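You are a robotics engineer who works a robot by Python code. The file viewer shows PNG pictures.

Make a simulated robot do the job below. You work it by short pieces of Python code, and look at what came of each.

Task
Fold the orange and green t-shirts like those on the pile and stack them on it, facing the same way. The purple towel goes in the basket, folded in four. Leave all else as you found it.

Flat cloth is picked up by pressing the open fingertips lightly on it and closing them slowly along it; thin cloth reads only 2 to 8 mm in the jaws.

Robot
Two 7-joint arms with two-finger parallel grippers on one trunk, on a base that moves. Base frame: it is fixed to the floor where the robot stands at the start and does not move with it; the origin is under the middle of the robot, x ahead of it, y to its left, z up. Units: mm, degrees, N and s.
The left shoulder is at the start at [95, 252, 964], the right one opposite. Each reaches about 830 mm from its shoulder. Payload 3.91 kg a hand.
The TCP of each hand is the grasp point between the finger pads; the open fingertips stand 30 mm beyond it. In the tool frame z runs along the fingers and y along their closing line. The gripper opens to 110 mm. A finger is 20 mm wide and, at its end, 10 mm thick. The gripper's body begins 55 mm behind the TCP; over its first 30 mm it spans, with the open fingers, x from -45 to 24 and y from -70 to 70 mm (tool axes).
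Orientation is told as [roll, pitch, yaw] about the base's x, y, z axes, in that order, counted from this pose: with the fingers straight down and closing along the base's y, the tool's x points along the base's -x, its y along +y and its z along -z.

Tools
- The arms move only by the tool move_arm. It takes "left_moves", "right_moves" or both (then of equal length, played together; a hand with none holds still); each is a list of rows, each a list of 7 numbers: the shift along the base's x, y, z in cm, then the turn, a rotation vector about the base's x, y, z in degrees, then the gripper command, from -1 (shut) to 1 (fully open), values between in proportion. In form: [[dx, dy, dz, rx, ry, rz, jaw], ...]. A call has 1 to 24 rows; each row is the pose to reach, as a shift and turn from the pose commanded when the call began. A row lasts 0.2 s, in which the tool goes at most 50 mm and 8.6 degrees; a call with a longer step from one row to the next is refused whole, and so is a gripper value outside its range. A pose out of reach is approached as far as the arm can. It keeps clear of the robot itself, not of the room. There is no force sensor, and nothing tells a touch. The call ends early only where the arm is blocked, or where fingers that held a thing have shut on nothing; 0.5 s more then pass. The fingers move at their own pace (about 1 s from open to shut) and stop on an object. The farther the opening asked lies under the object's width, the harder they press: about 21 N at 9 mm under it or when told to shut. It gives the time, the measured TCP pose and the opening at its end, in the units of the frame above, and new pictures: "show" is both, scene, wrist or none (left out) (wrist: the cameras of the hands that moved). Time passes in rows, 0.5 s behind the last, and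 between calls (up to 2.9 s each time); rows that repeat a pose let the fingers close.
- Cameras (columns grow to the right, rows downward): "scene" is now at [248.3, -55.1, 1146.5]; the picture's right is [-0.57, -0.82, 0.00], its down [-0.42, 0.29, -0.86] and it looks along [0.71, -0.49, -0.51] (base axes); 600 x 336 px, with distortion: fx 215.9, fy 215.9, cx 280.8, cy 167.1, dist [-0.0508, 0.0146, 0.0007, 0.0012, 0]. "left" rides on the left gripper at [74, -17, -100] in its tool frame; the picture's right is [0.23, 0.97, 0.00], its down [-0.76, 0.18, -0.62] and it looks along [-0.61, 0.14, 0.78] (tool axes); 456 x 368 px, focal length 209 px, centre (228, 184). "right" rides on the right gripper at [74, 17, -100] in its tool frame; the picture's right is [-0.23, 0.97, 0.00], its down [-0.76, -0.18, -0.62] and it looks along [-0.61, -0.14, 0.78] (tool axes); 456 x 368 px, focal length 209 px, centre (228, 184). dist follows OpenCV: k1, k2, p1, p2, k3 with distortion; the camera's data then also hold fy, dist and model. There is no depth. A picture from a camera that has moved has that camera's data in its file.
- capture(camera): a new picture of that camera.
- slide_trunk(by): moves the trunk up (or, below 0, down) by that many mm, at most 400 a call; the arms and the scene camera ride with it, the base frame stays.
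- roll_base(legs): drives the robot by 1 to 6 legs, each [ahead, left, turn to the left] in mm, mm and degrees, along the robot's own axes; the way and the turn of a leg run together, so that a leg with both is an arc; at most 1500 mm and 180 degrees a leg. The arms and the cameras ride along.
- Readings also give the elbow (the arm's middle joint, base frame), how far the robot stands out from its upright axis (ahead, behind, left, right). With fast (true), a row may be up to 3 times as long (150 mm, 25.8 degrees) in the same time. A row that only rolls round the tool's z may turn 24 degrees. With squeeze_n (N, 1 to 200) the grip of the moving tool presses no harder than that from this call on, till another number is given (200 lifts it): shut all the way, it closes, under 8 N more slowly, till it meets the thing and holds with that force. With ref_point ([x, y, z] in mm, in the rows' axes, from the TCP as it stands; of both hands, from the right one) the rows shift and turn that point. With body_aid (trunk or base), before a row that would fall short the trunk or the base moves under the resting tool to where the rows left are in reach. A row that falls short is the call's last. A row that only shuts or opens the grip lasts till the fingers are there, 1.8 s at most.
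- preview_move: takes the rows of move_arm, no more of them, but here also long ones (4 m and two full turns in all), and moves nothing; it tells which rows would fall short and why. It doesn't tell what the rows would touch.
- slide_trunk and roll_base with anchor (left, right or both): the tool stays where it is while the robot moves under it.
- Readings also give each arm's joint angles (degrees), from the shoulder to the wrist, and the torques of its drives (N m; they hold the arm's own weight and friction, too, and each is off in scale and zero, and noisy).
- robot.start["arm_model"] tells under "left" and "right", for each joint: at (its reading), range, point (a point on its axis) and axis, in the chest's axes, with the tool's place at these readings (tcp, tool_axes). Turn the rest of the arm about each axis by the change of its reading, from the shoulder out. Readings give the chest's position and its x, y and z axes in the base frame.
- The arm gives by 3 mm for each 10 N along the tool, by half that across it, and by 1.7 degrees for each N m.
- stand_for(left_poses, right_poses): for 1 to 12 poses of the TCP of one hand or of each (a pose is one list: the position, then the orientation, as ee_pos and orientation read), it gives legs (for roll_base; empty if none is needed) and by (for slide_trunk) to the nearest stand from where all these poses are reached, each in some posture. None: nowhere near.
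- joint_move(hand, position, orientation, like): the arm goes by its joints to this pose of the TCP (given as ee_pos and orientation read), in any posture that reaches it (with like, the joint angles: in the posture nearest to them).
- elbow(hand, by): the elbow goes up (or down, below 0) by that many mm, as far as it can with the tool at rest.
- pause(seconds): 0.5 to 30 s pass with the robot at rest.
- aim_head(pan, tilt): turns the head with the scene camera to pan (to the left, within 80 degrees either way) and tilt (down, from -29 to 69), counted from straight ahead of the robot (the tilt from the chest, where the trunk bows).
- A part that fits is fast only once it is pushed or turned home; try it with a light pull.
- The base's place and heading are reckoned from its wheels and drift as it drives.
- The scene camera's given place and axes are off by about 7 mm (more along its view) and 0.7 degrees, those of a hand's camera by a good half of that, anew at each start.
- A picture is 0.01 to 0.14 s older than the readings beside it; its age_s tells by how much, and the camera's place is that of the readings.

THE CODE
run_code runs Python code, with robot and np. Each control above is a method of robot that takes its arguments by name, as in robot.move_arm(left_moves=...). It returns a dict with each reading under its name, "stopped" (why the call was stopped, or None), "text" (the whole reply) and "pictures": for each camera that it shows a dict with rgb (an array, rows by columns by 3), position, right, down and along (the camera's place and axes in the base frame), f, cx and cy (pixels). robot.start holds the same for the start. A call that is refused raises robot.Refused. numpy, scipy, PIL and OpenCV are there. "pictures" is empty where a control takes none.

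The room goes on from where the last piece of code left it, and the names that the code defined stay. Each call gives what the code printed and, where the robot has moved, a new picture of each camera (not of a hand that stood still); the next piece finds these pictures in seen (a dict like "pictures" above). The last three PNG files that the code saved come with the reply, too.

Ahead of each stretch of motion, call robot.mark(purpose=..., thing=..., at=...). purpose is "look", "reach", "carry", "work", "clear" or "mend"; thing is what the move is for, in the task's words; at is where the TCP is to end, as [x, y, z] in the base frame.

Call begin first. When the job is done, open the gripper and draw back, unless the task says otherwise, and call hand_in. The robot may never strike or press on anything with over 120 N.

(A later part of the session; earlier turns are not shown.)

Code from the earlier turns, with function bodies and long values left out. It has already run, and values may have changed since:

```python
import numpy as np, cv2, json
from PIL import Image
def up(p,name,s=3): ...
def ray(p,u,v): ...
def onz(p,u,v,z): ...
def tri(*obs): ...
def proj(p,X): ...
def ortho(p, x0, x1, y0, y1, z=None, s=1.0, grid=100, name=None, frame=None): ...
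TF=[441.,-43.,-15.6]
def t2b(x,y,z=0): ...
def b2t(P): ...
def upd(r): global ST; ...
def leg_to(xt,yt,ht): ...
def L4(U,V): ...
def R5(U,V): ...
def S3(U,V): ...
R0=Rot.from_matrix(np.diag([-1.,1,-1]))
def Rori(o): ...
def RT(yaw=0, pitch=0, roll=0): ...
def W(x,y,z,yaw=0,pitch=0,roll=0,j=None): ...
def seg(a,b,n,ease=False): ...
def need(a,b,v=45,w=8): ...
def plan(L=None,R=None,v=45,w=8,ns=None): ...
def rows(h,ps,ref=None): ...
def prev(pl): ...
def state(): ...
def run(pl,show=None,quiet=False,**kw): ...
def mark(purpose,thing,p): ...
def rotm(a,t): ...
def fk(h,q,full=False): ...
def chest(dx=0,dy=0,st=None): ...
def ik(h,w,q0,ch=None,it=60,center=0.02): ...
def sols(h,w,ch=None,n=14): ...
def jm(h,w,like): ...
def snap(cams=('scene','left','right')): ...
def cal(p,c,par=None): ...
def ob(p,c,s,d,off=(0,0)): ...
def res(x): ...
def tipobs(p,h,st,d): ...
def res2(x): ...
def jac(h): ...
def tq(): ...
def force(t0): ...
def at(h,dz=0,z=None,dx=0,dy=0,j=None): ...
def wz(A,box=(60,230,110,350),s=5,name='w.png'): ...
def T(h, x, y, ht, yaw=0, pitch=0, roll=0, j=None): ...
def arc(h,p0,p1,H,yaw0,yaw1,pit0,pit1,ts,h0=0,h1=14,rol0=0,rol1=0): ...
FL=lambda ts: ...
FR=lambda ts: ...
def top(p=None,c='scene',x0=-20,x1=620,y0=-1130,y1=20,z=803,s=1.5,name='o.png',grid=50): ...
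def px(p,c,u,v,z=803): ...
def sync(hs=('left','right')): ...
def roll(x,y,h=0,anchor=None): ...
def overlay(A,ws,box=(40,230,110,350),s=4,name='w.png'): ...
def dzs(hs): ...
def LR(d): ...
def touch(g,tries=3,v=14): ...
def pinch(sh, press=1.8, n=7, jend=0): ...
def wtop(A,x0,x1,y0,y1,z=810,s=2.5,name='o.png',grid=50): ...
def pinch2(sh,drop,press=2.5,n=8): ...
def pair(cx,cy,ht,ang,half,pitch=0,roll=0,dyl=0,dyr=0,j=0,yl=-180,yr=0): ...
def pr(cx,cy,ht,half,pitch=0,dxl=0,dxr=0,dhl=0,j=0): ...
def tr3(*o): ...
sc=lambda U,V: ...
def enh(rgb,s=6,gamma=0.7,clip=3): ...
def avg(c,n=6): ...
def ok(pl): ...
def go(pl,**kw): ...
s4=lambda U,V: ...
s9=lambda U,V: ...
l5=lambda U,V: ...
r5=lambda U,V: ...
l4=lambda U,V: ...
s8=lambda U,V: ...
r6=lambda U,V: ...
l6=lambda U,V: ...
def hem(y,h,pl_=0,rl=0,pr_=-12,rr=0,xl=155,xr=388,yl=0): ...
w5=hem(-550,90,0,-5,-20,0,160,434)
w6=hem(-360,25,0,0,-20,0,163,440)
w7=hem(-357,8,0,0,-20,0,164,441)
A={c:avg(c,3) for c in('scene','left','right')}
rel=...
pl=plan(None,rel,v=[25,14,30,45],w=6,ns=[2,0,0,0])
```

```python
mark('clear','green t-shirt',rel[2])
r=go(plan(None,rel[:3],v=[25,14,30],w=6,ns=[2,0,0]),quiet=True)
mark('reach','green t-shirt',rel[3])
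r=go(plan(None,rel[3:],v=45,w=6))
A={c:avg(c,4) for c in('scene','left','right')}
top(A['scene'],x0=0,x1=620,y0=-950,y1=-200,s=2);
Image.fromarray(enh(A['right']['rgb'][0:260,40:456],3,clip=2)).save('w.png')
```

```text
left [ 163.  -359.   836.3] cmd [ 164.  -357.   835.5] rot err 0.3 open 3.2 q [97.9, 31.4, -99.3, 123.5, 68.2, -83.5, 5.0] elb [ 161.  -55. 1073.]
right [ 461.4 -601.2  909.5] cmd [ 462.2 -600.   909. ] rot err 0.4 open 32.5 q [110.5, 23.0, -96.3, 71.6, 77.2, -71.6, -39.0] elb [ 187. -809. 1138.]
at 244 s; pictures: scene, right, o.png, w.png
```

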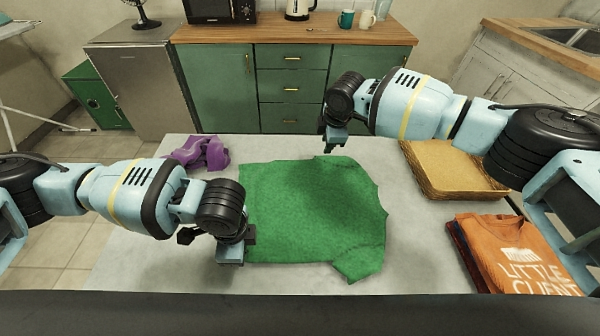

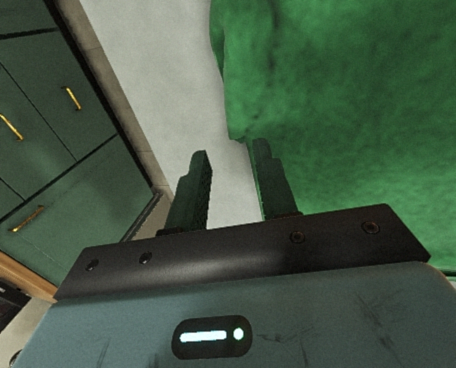

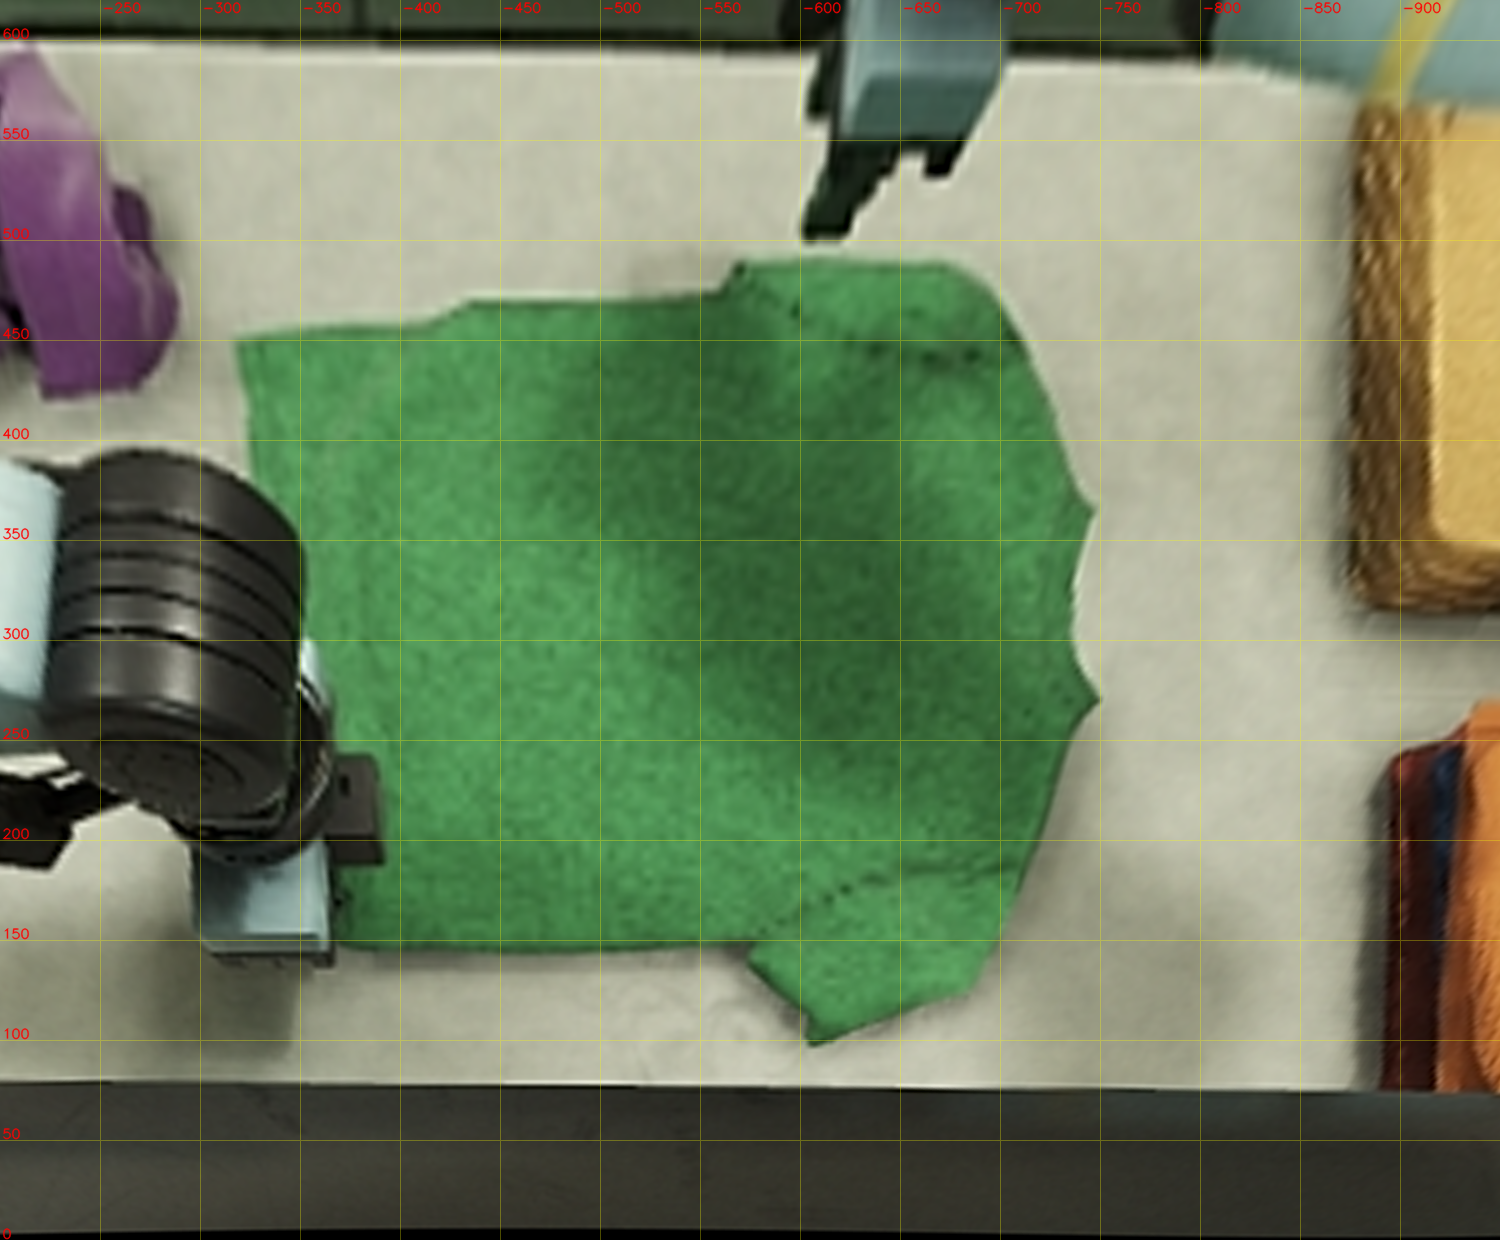

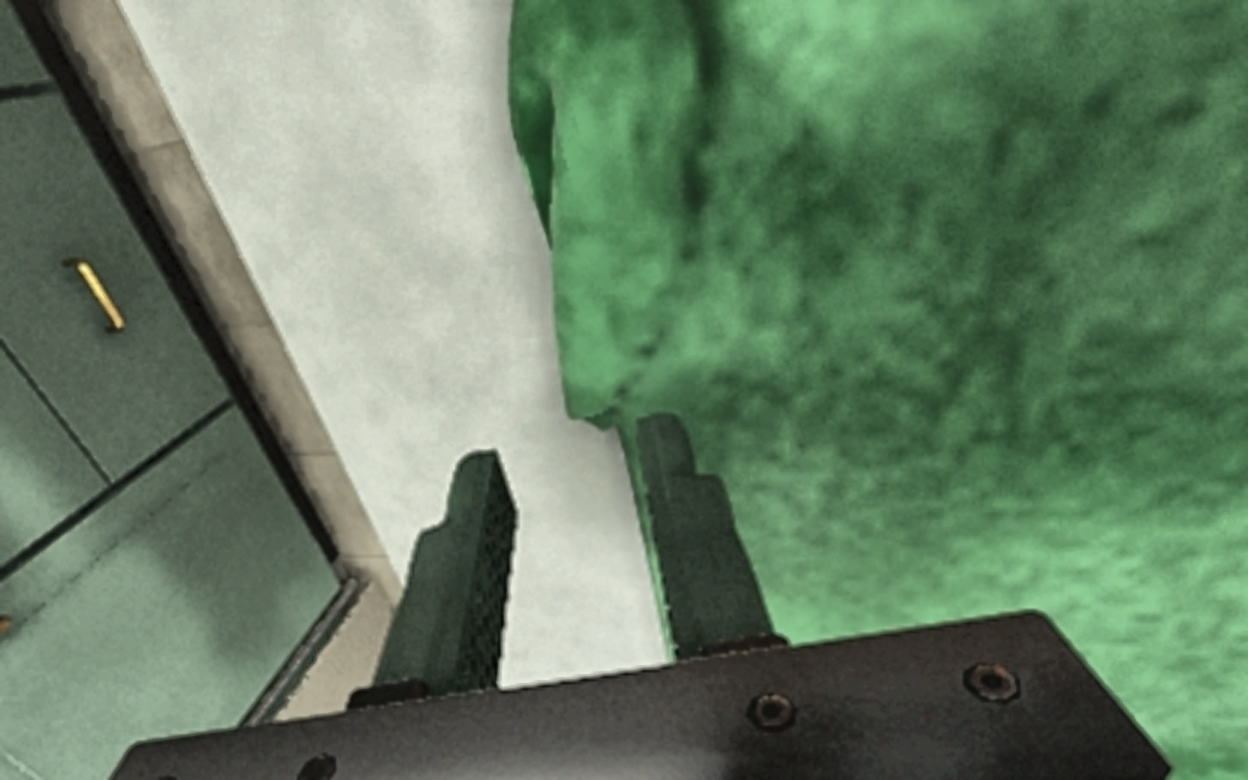

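```python
Image.fromarray(np.hstack([ortho(cal(A['right'],'right'),350,560,-720,-480,z=808,s=3.5,frame=TF,grid=50),ortho(cal(A['scene'],'scene'),350,560,-720,-480,z=808,s=3.5,frame=TF,grid=50)])).save('o.png')
print(px(A['right'],'right',229,138,808),px(A['right'],'right',246,142,806),px(A['right'],'right',224,80,808),px(A['right'],'right',210,30,808))
```

```text
[ 495.8 -578.9  808. ] [ 478.6 -571.7  806. ] [ 487.6 -635.9  808. ] [ 490.3 -673.3  808. ]
at 244 s; pictures: o.png
```

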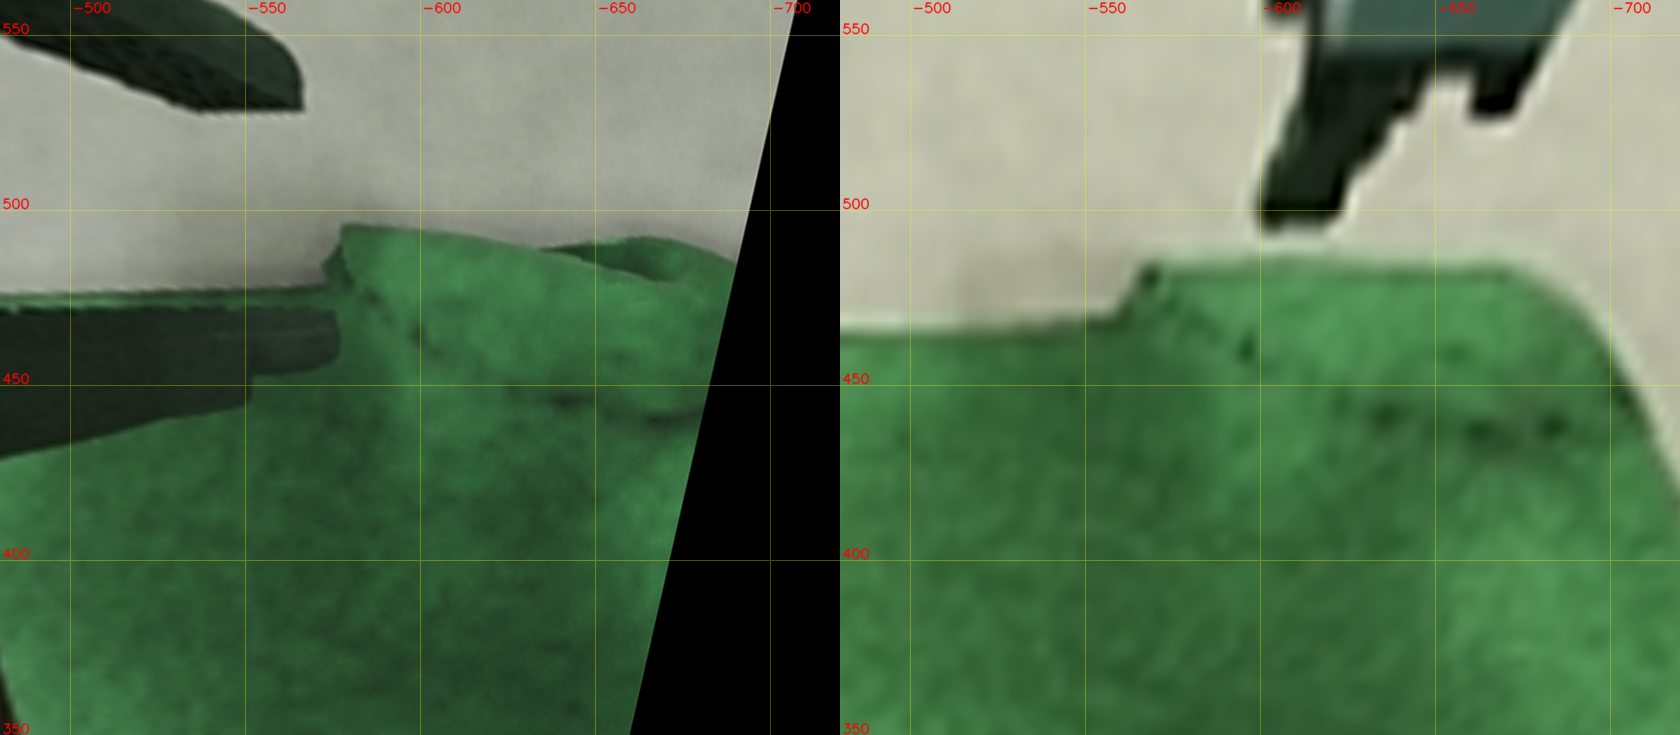

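```python
hv=T('right',122,-652,45,109,3,0,34)
mid=T('right',300,-630,80,100,-5,0,34)
g=T('right',124,-652,0,109,3,0,34)
pl=plan(None,[mid,hv,g],v=45,w=7);print(ok(pl))
mark('reach','green t-shirt',g)
r=go(plan(None,[mid,hv],v=45,w=7))
A={c:avg(c,4) for c in('scene','right')}
Image.fromarray(np.hstack([ortho(cal(A['right'],'right'),50,260,-760,-520,z=805,s=3.5,frame=TF,grid=50),ortho(cal(A['scene'],'scene'),50,260,-760,-520,z=805,s=3.5,frame=TF,grid=50)])).save('o.png')
overlay({'right':A['right']},{'right':g},box=(0,230,90,380),s=4)
```

```text
True
left [ 163.2 -358.9  836.2] cmd [ 164.  -357.   835.5] rot err 0.3 open 3.2 q [98.0, 31.4, -99.3, 123.6, 68.2, -83.5, 5.0] elb [ 161.  -55. 1073.]
right [ 123.2 -653.5  880.6] cmd [ 123.6 -652.   880. ] rot err 0.2 open 32.5 q [107.2, 53.1, -103.3, 138.9, 75.6, -81.0, -22.1] elb [  90. -955. 1127.]
at 247 s; pictures: scene, right, o.png, w.png
```

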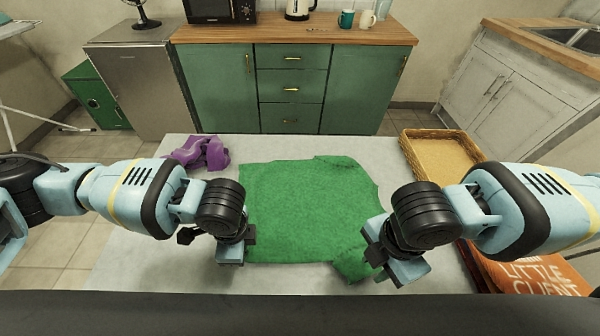

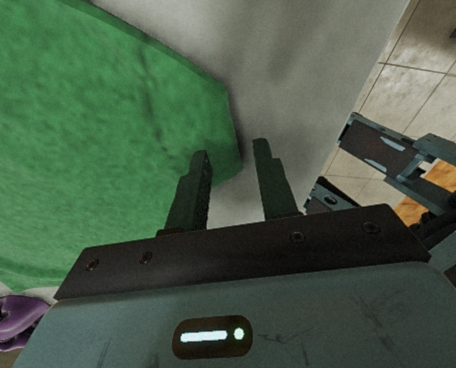

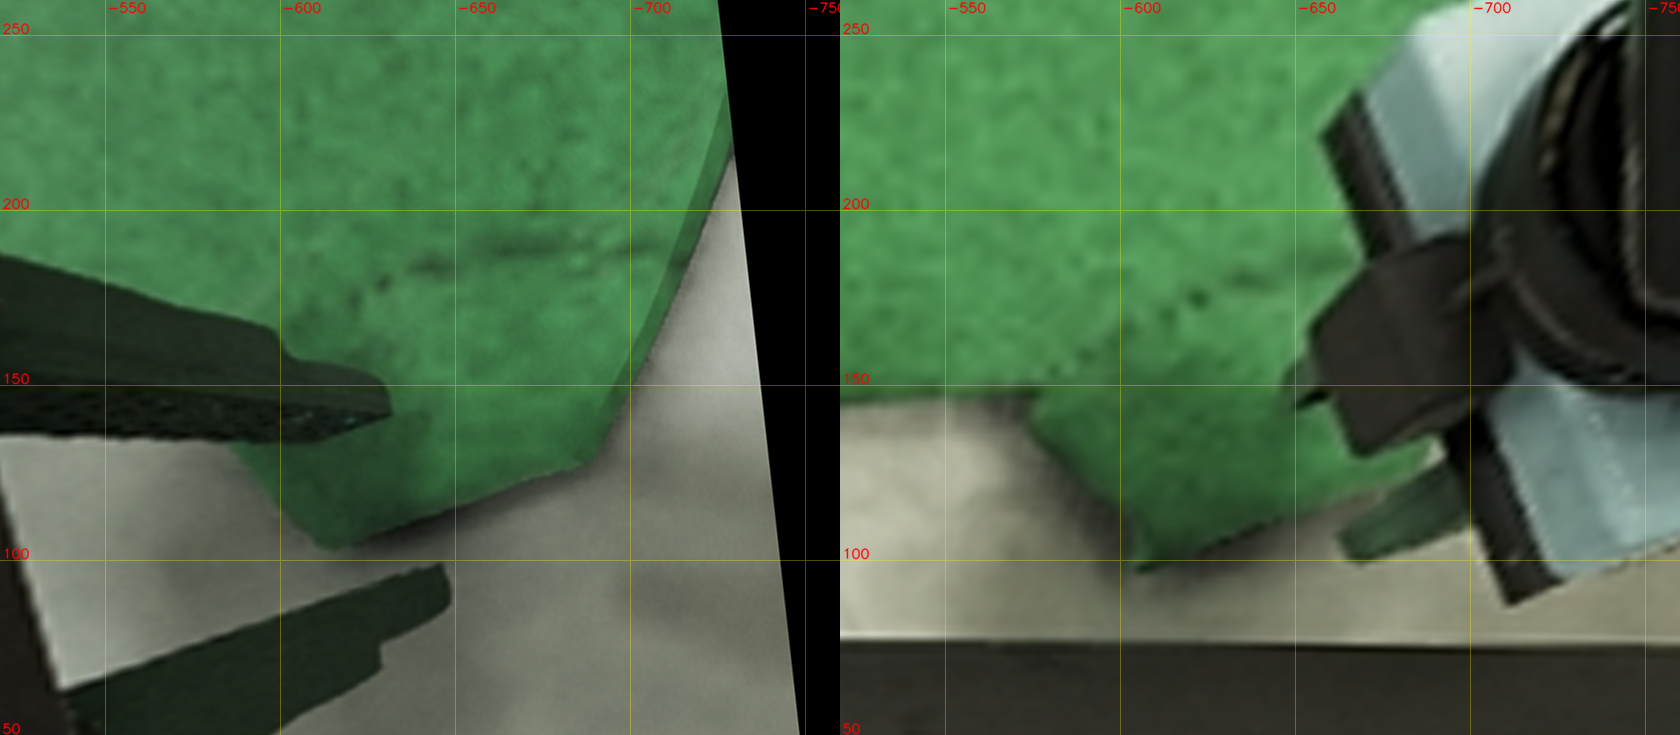

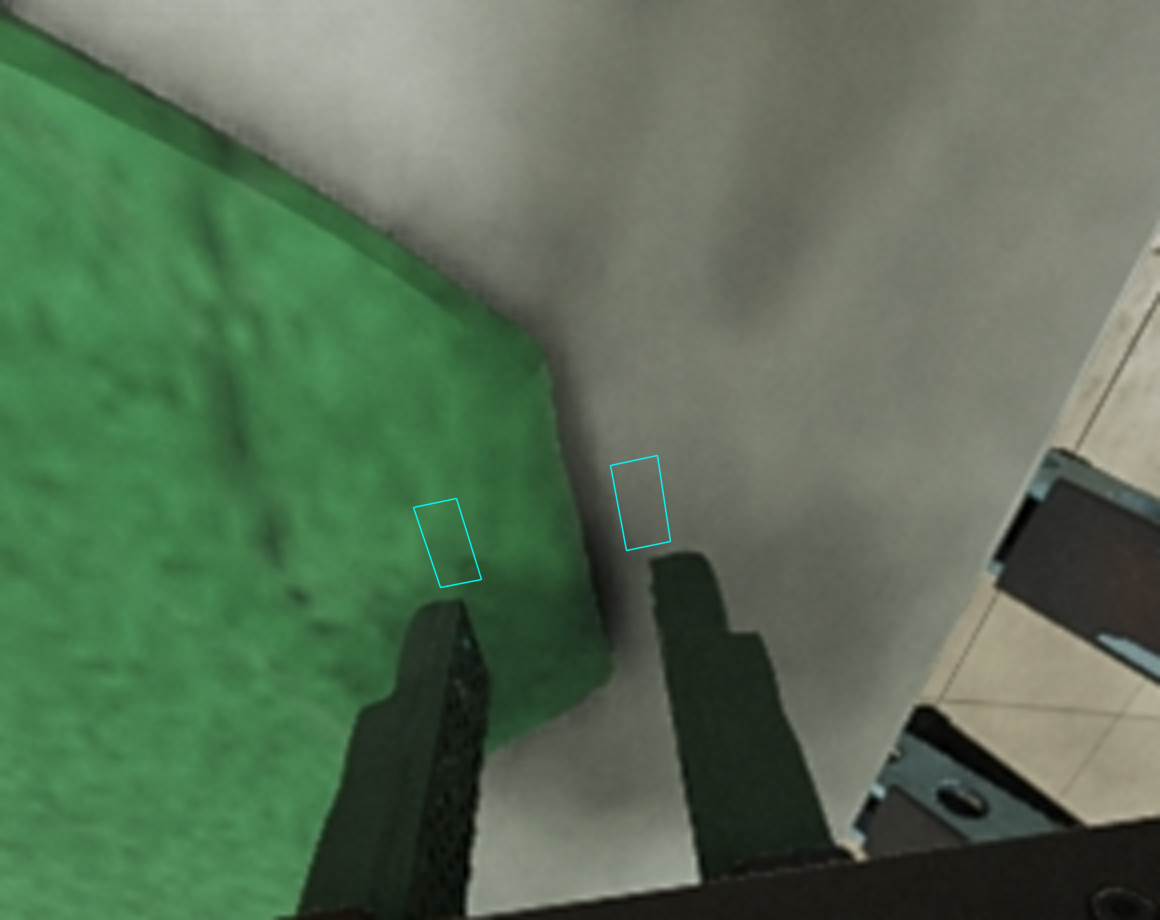

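```python
g=T('right',128,-652,0,109,2,0,34)
mark('reach','green t-shirt',g)
touch(dict(right=g))
r=pinch({'right':(11.3,3.9)})
A={c:avg(c,3) for c in('left','right')}
wz(A,(40,230,110,350),4)
ts=np.linspace(0,1,13)[1:]
aL=arc('left',(163,-358),(277,-354),24,-90,-90,0,36,ts,h0=8,h1=12)
aR=arc('right',(139,-648),(314,-648),46,109,73,2,36,ts,h0=0,h1=14)
print(ok(plan(aL,aR,v=45,w=8)))
```

```text
dz {'right': np.float64(0.9)} {'right': 835.9}
left [ 162.9 -358.9  836.3] cmd [ 164.  -357.   835.5] rot err 0.3 open 3.2 q [97.8, 31.4, -99.4, 123.5, 68.1, -83.4, 5.0] elb [ 161.  -55. 1073.]
right [ 139.2 -649.1  835.2] cmd [ 140.3 -648.1  834.1] rot err 0.3 open 2.5 q [102.5, 50.3, -106.6, 132.8, 68.4, -76.8, -23.3] elb [  97. -944. 1107.]
True
at 249 s; pictures: scene, right, w.png
```

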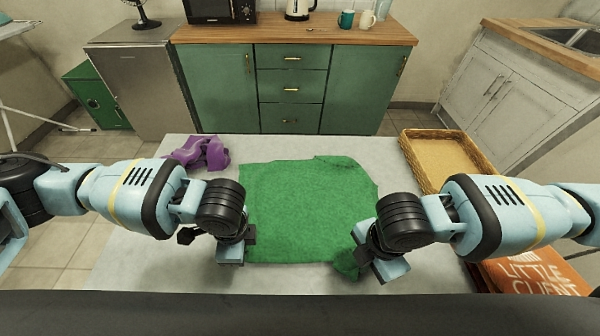

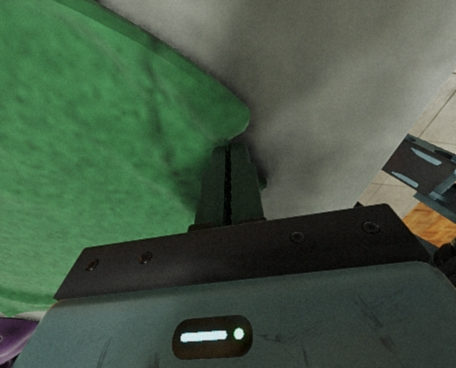

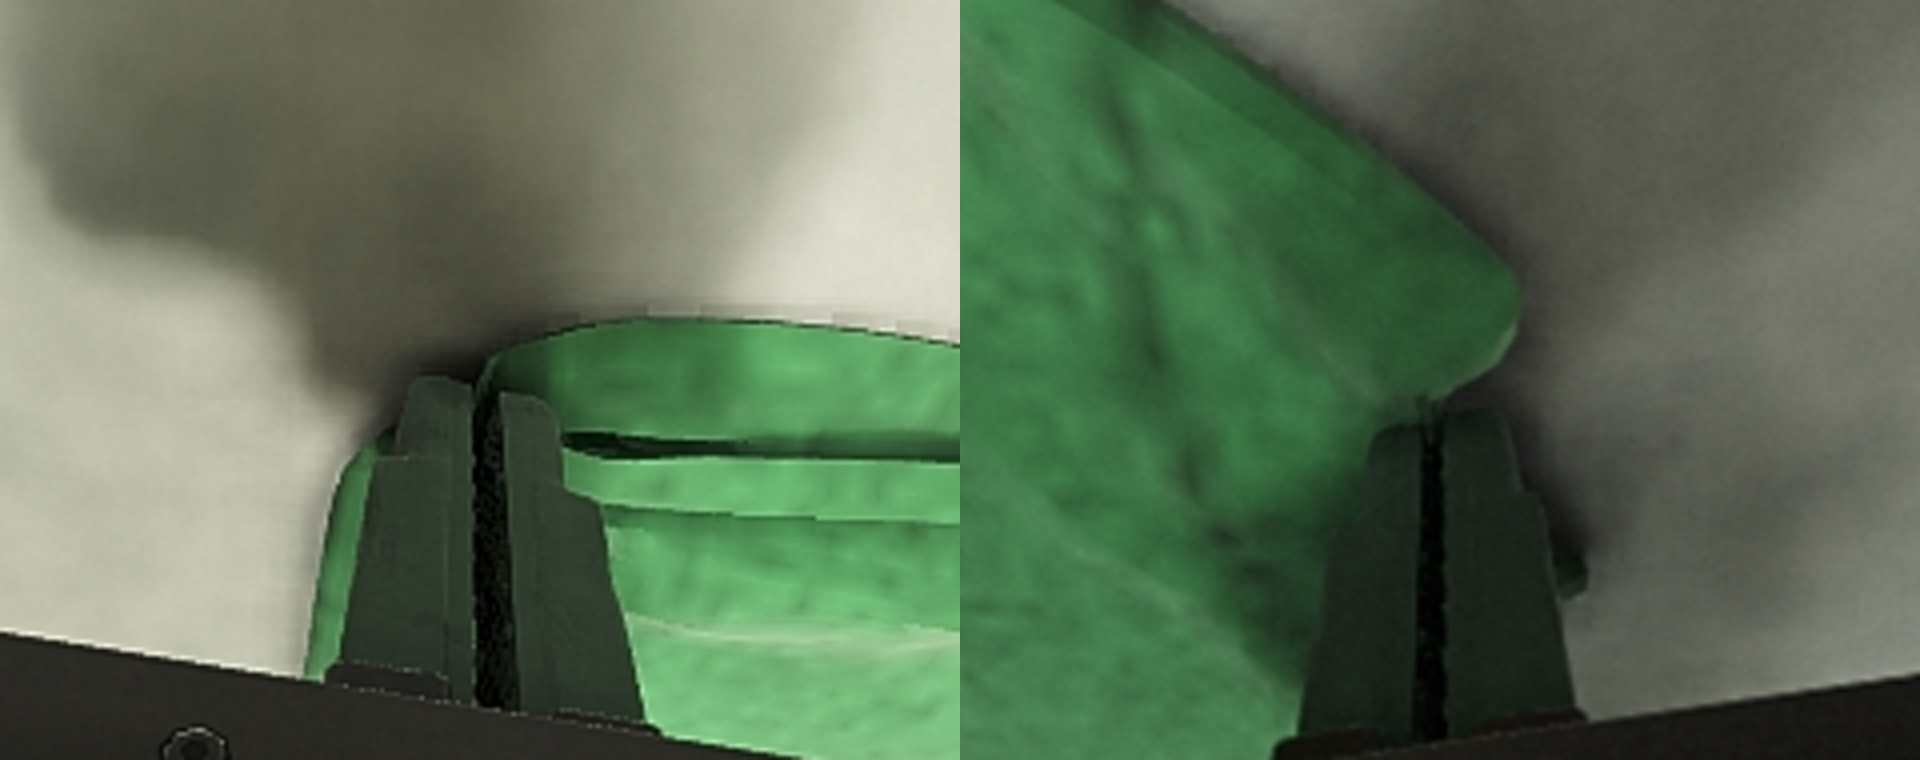

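```python
mark('work','green t-shirt',aR[-1])
r=go(plan(aL[:10],aR[:10],v=45,w=8))
A={c:avg(c,4) for c in('scene','left','right')}
top(A['scene'],x0=50,x1=560,y0=-800,y1=-270,s=2.5);
wz(A,(0,250,60,420),2.5)
for w in aL[9:]+aR[9:]: print(b2t(w[0]+30*(w[1]*R0).apply([0,0,1.])).round(0))
```

```text
left [ 280.8 -356.6  847.5] cmd [ 281.5 -354.4  846.8] rot err 0.3 open 3.0 q [98.6, 19.3, -91.5, 74.5, 102.2, -96.5, -33.9] elb [ 186. -120. 1074.]
right [ 312.2 -649.   865.9] cmd [ 313.1 -648.   865.6] rot err 0.4 open 2.5 q [105.6, 27.7, -99.1, 71.3, 107.4, -97.1, -36.3] elb [ 174. -835. 1111.]
[ 267. -354.  821.]
[ 273. -354.  815.]
[ 277. -354.  810.]
[ 298. -648.  840.]
[ 308. -648.  830.]
[ 314. -648.  819.]
at 252 s; pictures: scene, right, left, o.png, w.png
```

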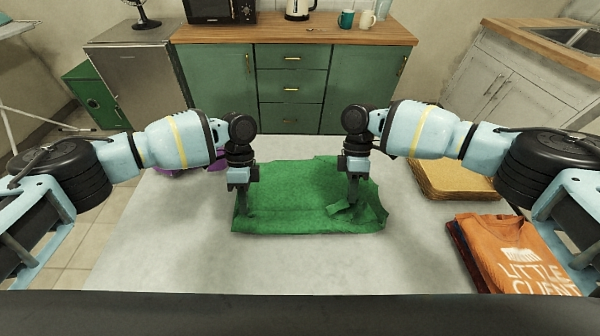

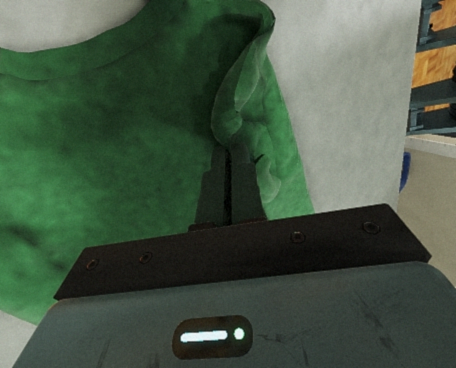

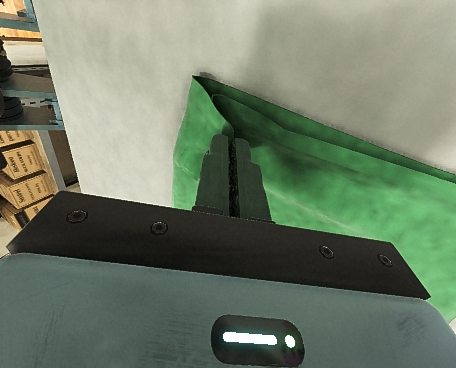

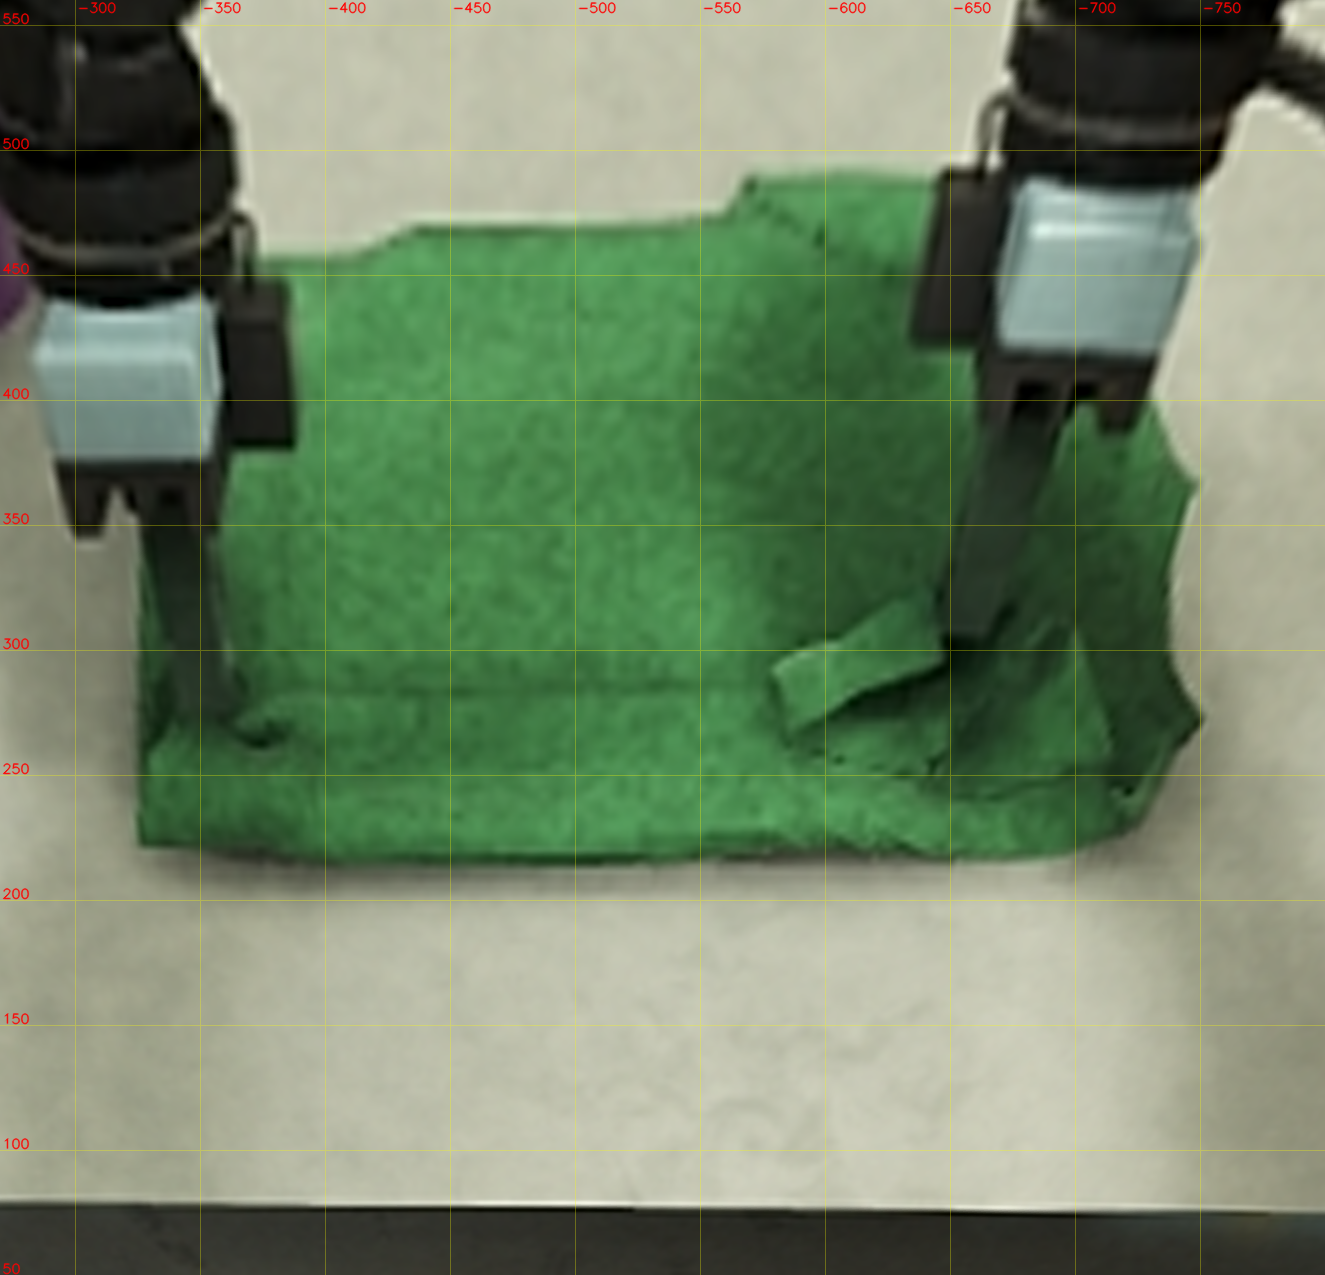

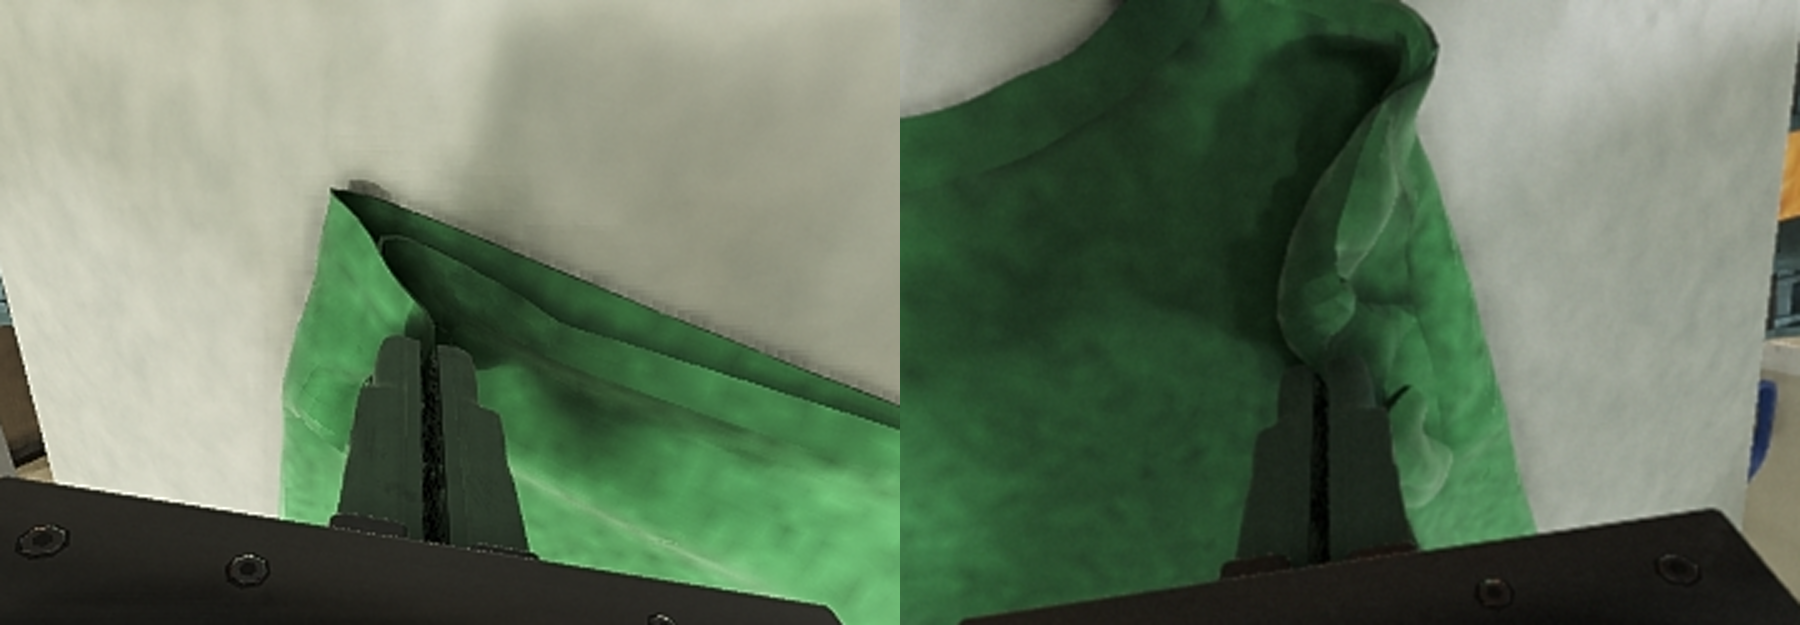

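```python
eL=[T('left',274,-354,17,-90,33,0,0),T('left',278,-354,12,-90,36,0,0)]
eR=[T('right',311,-648,25,76,33,0,0),T('right',321,-648,14,73,36,0,0)]
rL=[T('left',279,-354,12,-90,34,0,18),T('left',316,-352,10,-90,10,0,18),T('left',326,-350,45,-90,2,0,24)]
rR=[T('right',322,-648,14,73,34,0,18),T('right',362,-652,11,76,10,0,18),T('right',372,-650,50,80,2,0,24)]
print(ok(plan(eL+rL,eR+rR,v=[45,45,20,12,30],w=7,ns=[1,1,2,0,0])))
r=go(plan(eL,eR,v=45,w=8),quiet=True)
mark('clear','green t-shirt',rR[-1])
r=go(plan(rL,rR,v=[20,12,30],w=7,ns=[2,0,0]))
A={c:avg(c,4) for c in('scene','left','right')}
top(A['scene'],x0=50,x1=560,y0=-800,y1=-270,s=2.5);
wz(A,(0,250,60,420),2.5)
```

```text
True
left [ 326.3 -351.9  873.3] cmd [ 327.  -350.   872.5] rot err 0.1 open 24.0 q [104.9, 25.6, -93.8, 90.6, 83.1, -83.1, -24.1] elb [ 183.  -86. 1109.]
right [ 372.5 -651.4  885.4] cmd [ 373. -650.  885.] rot err 0.2 open 24.5 q [111.9, 33.1, -101.4, 83.5, 90.9, -78.3, -29.9] elb [ 164. -864. 1144.]
at 256 s; pictures: scene, right, left, o.png, w.png
```

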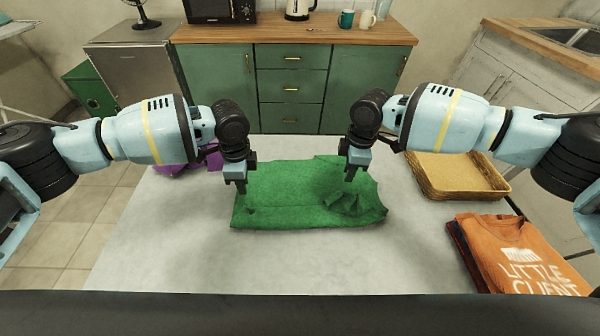

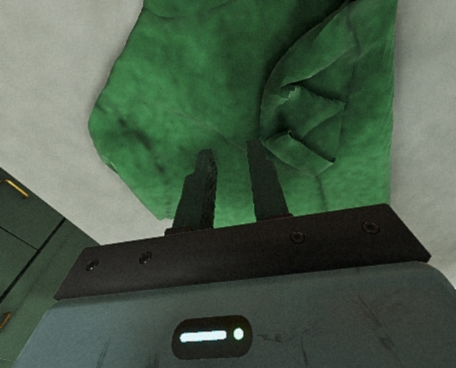

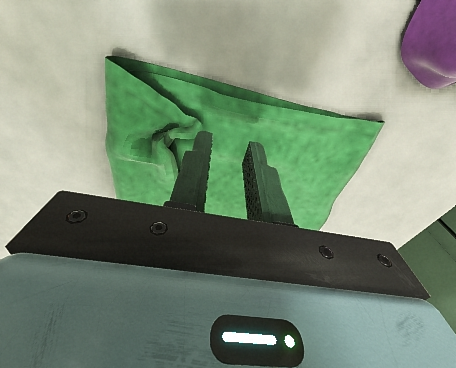

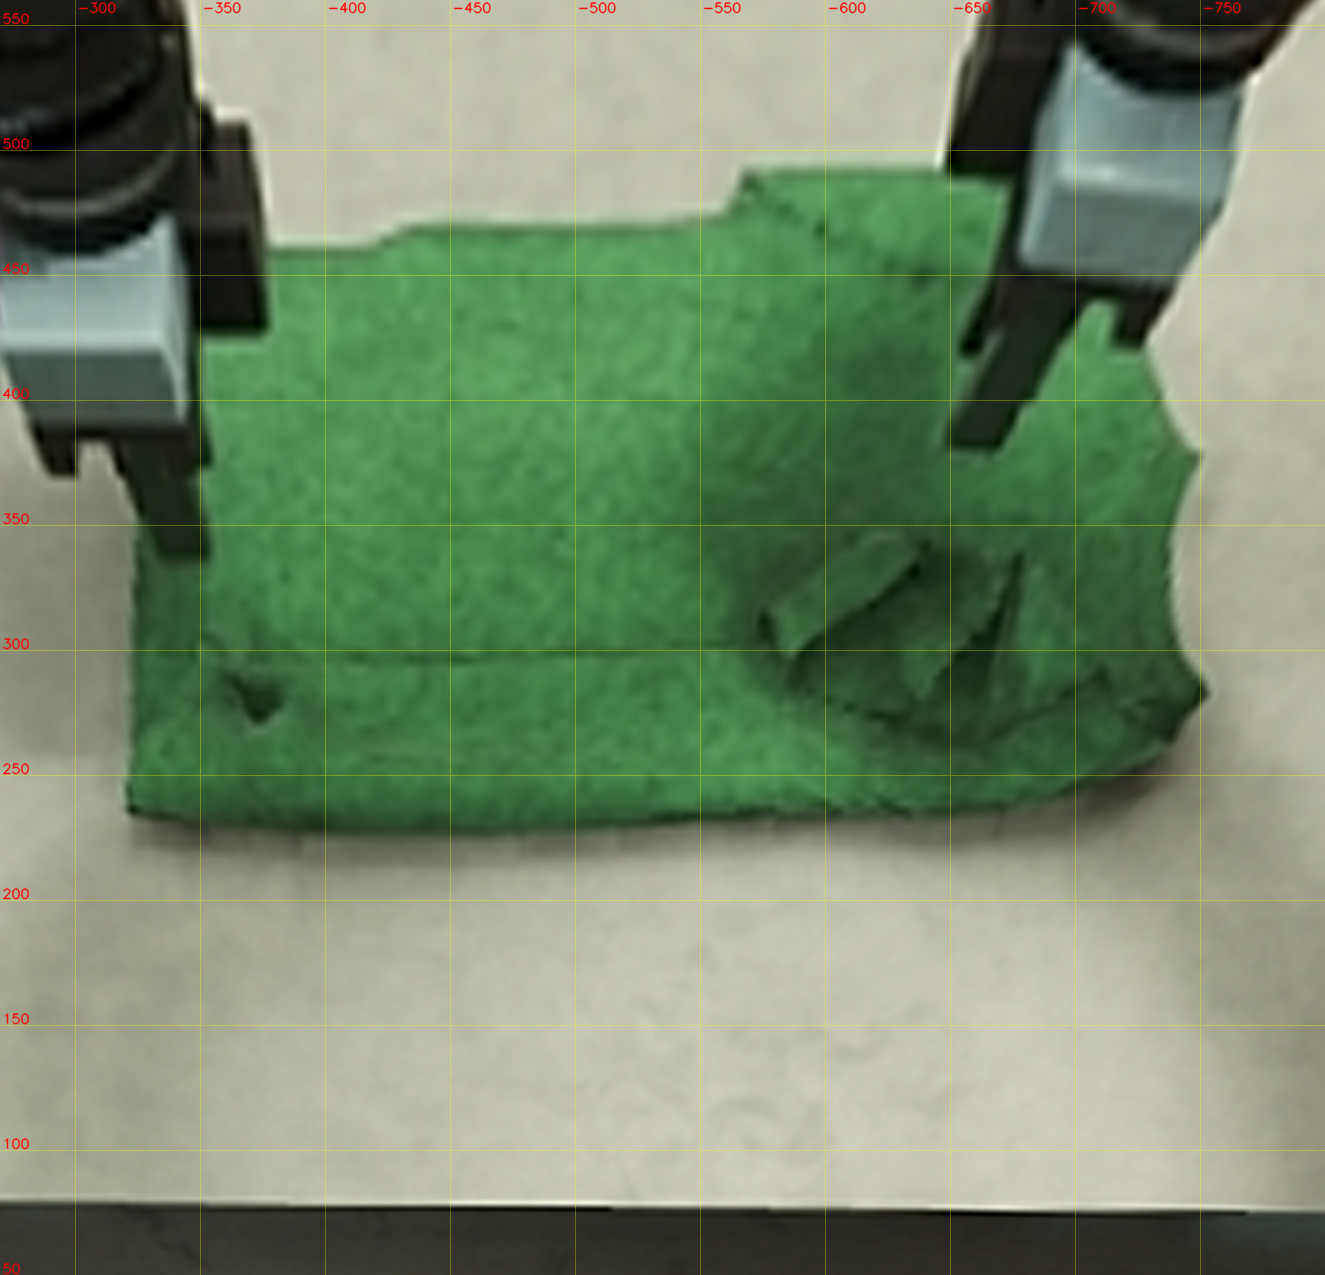

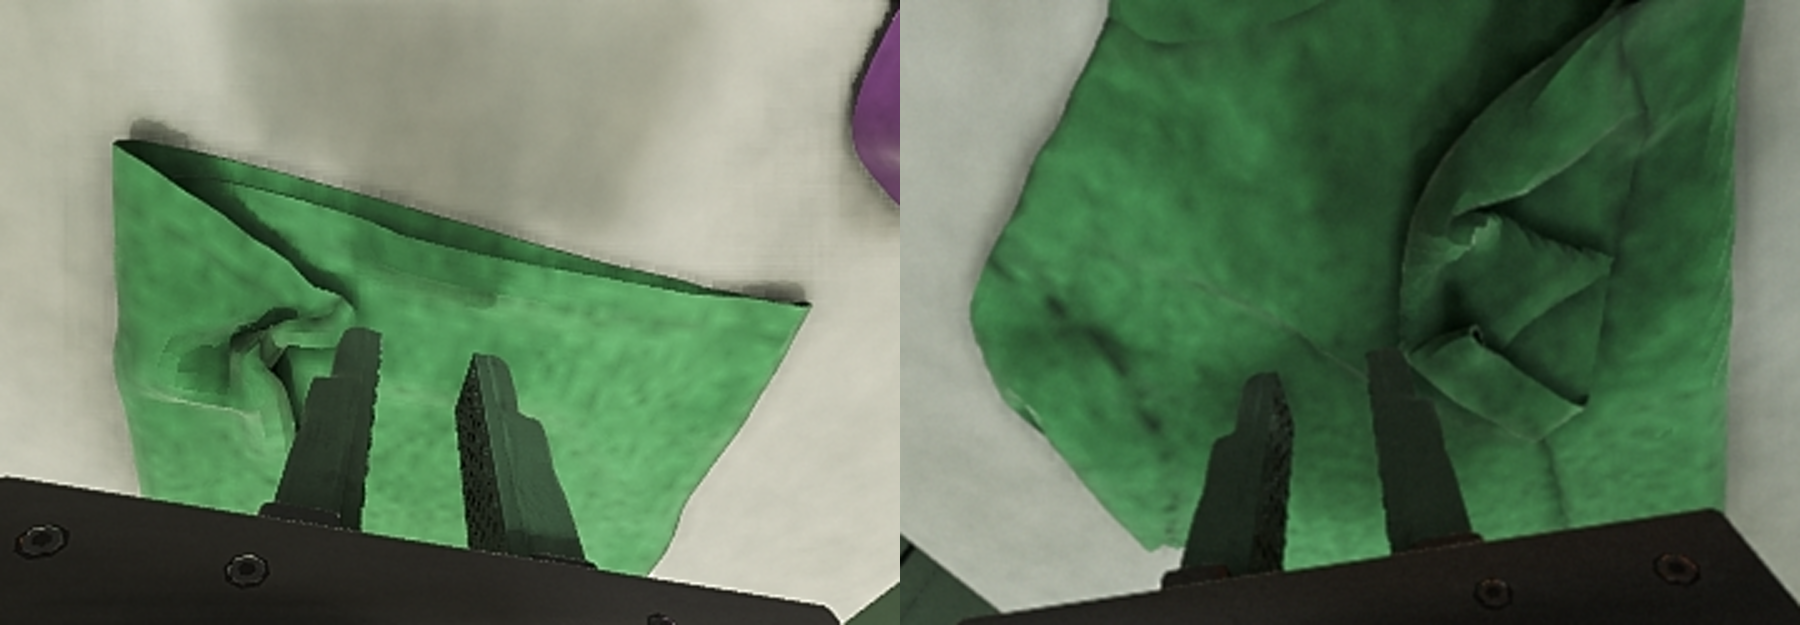

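```python
A={c:avg(c,8) for c in('scene','left','right')}
o=ortho(cal(A['right'],'right'),220,420,-740,-540,z=815,s=4.5,frame=TF,grid=25)
Image.fromarray(np.hstack([enh(o,1,clip=2),enh(ortho(cal(A['scene'],'scene'),220,420,-740,-540,z=815,s=4.5,frame=TF,grid=25),1,clip=2)])).save('o.png')
Image.fromarray(enh(A['right']['rgb'][0:200,220:420],5,clip=2)).save('w.png')
Image.fromarray(enh(A['scene']['rgb'][170:240,300:400],12,clip=2)).save('s.png')
```

```text
at 256 s; pictures: o.png, w.png, s.png
```

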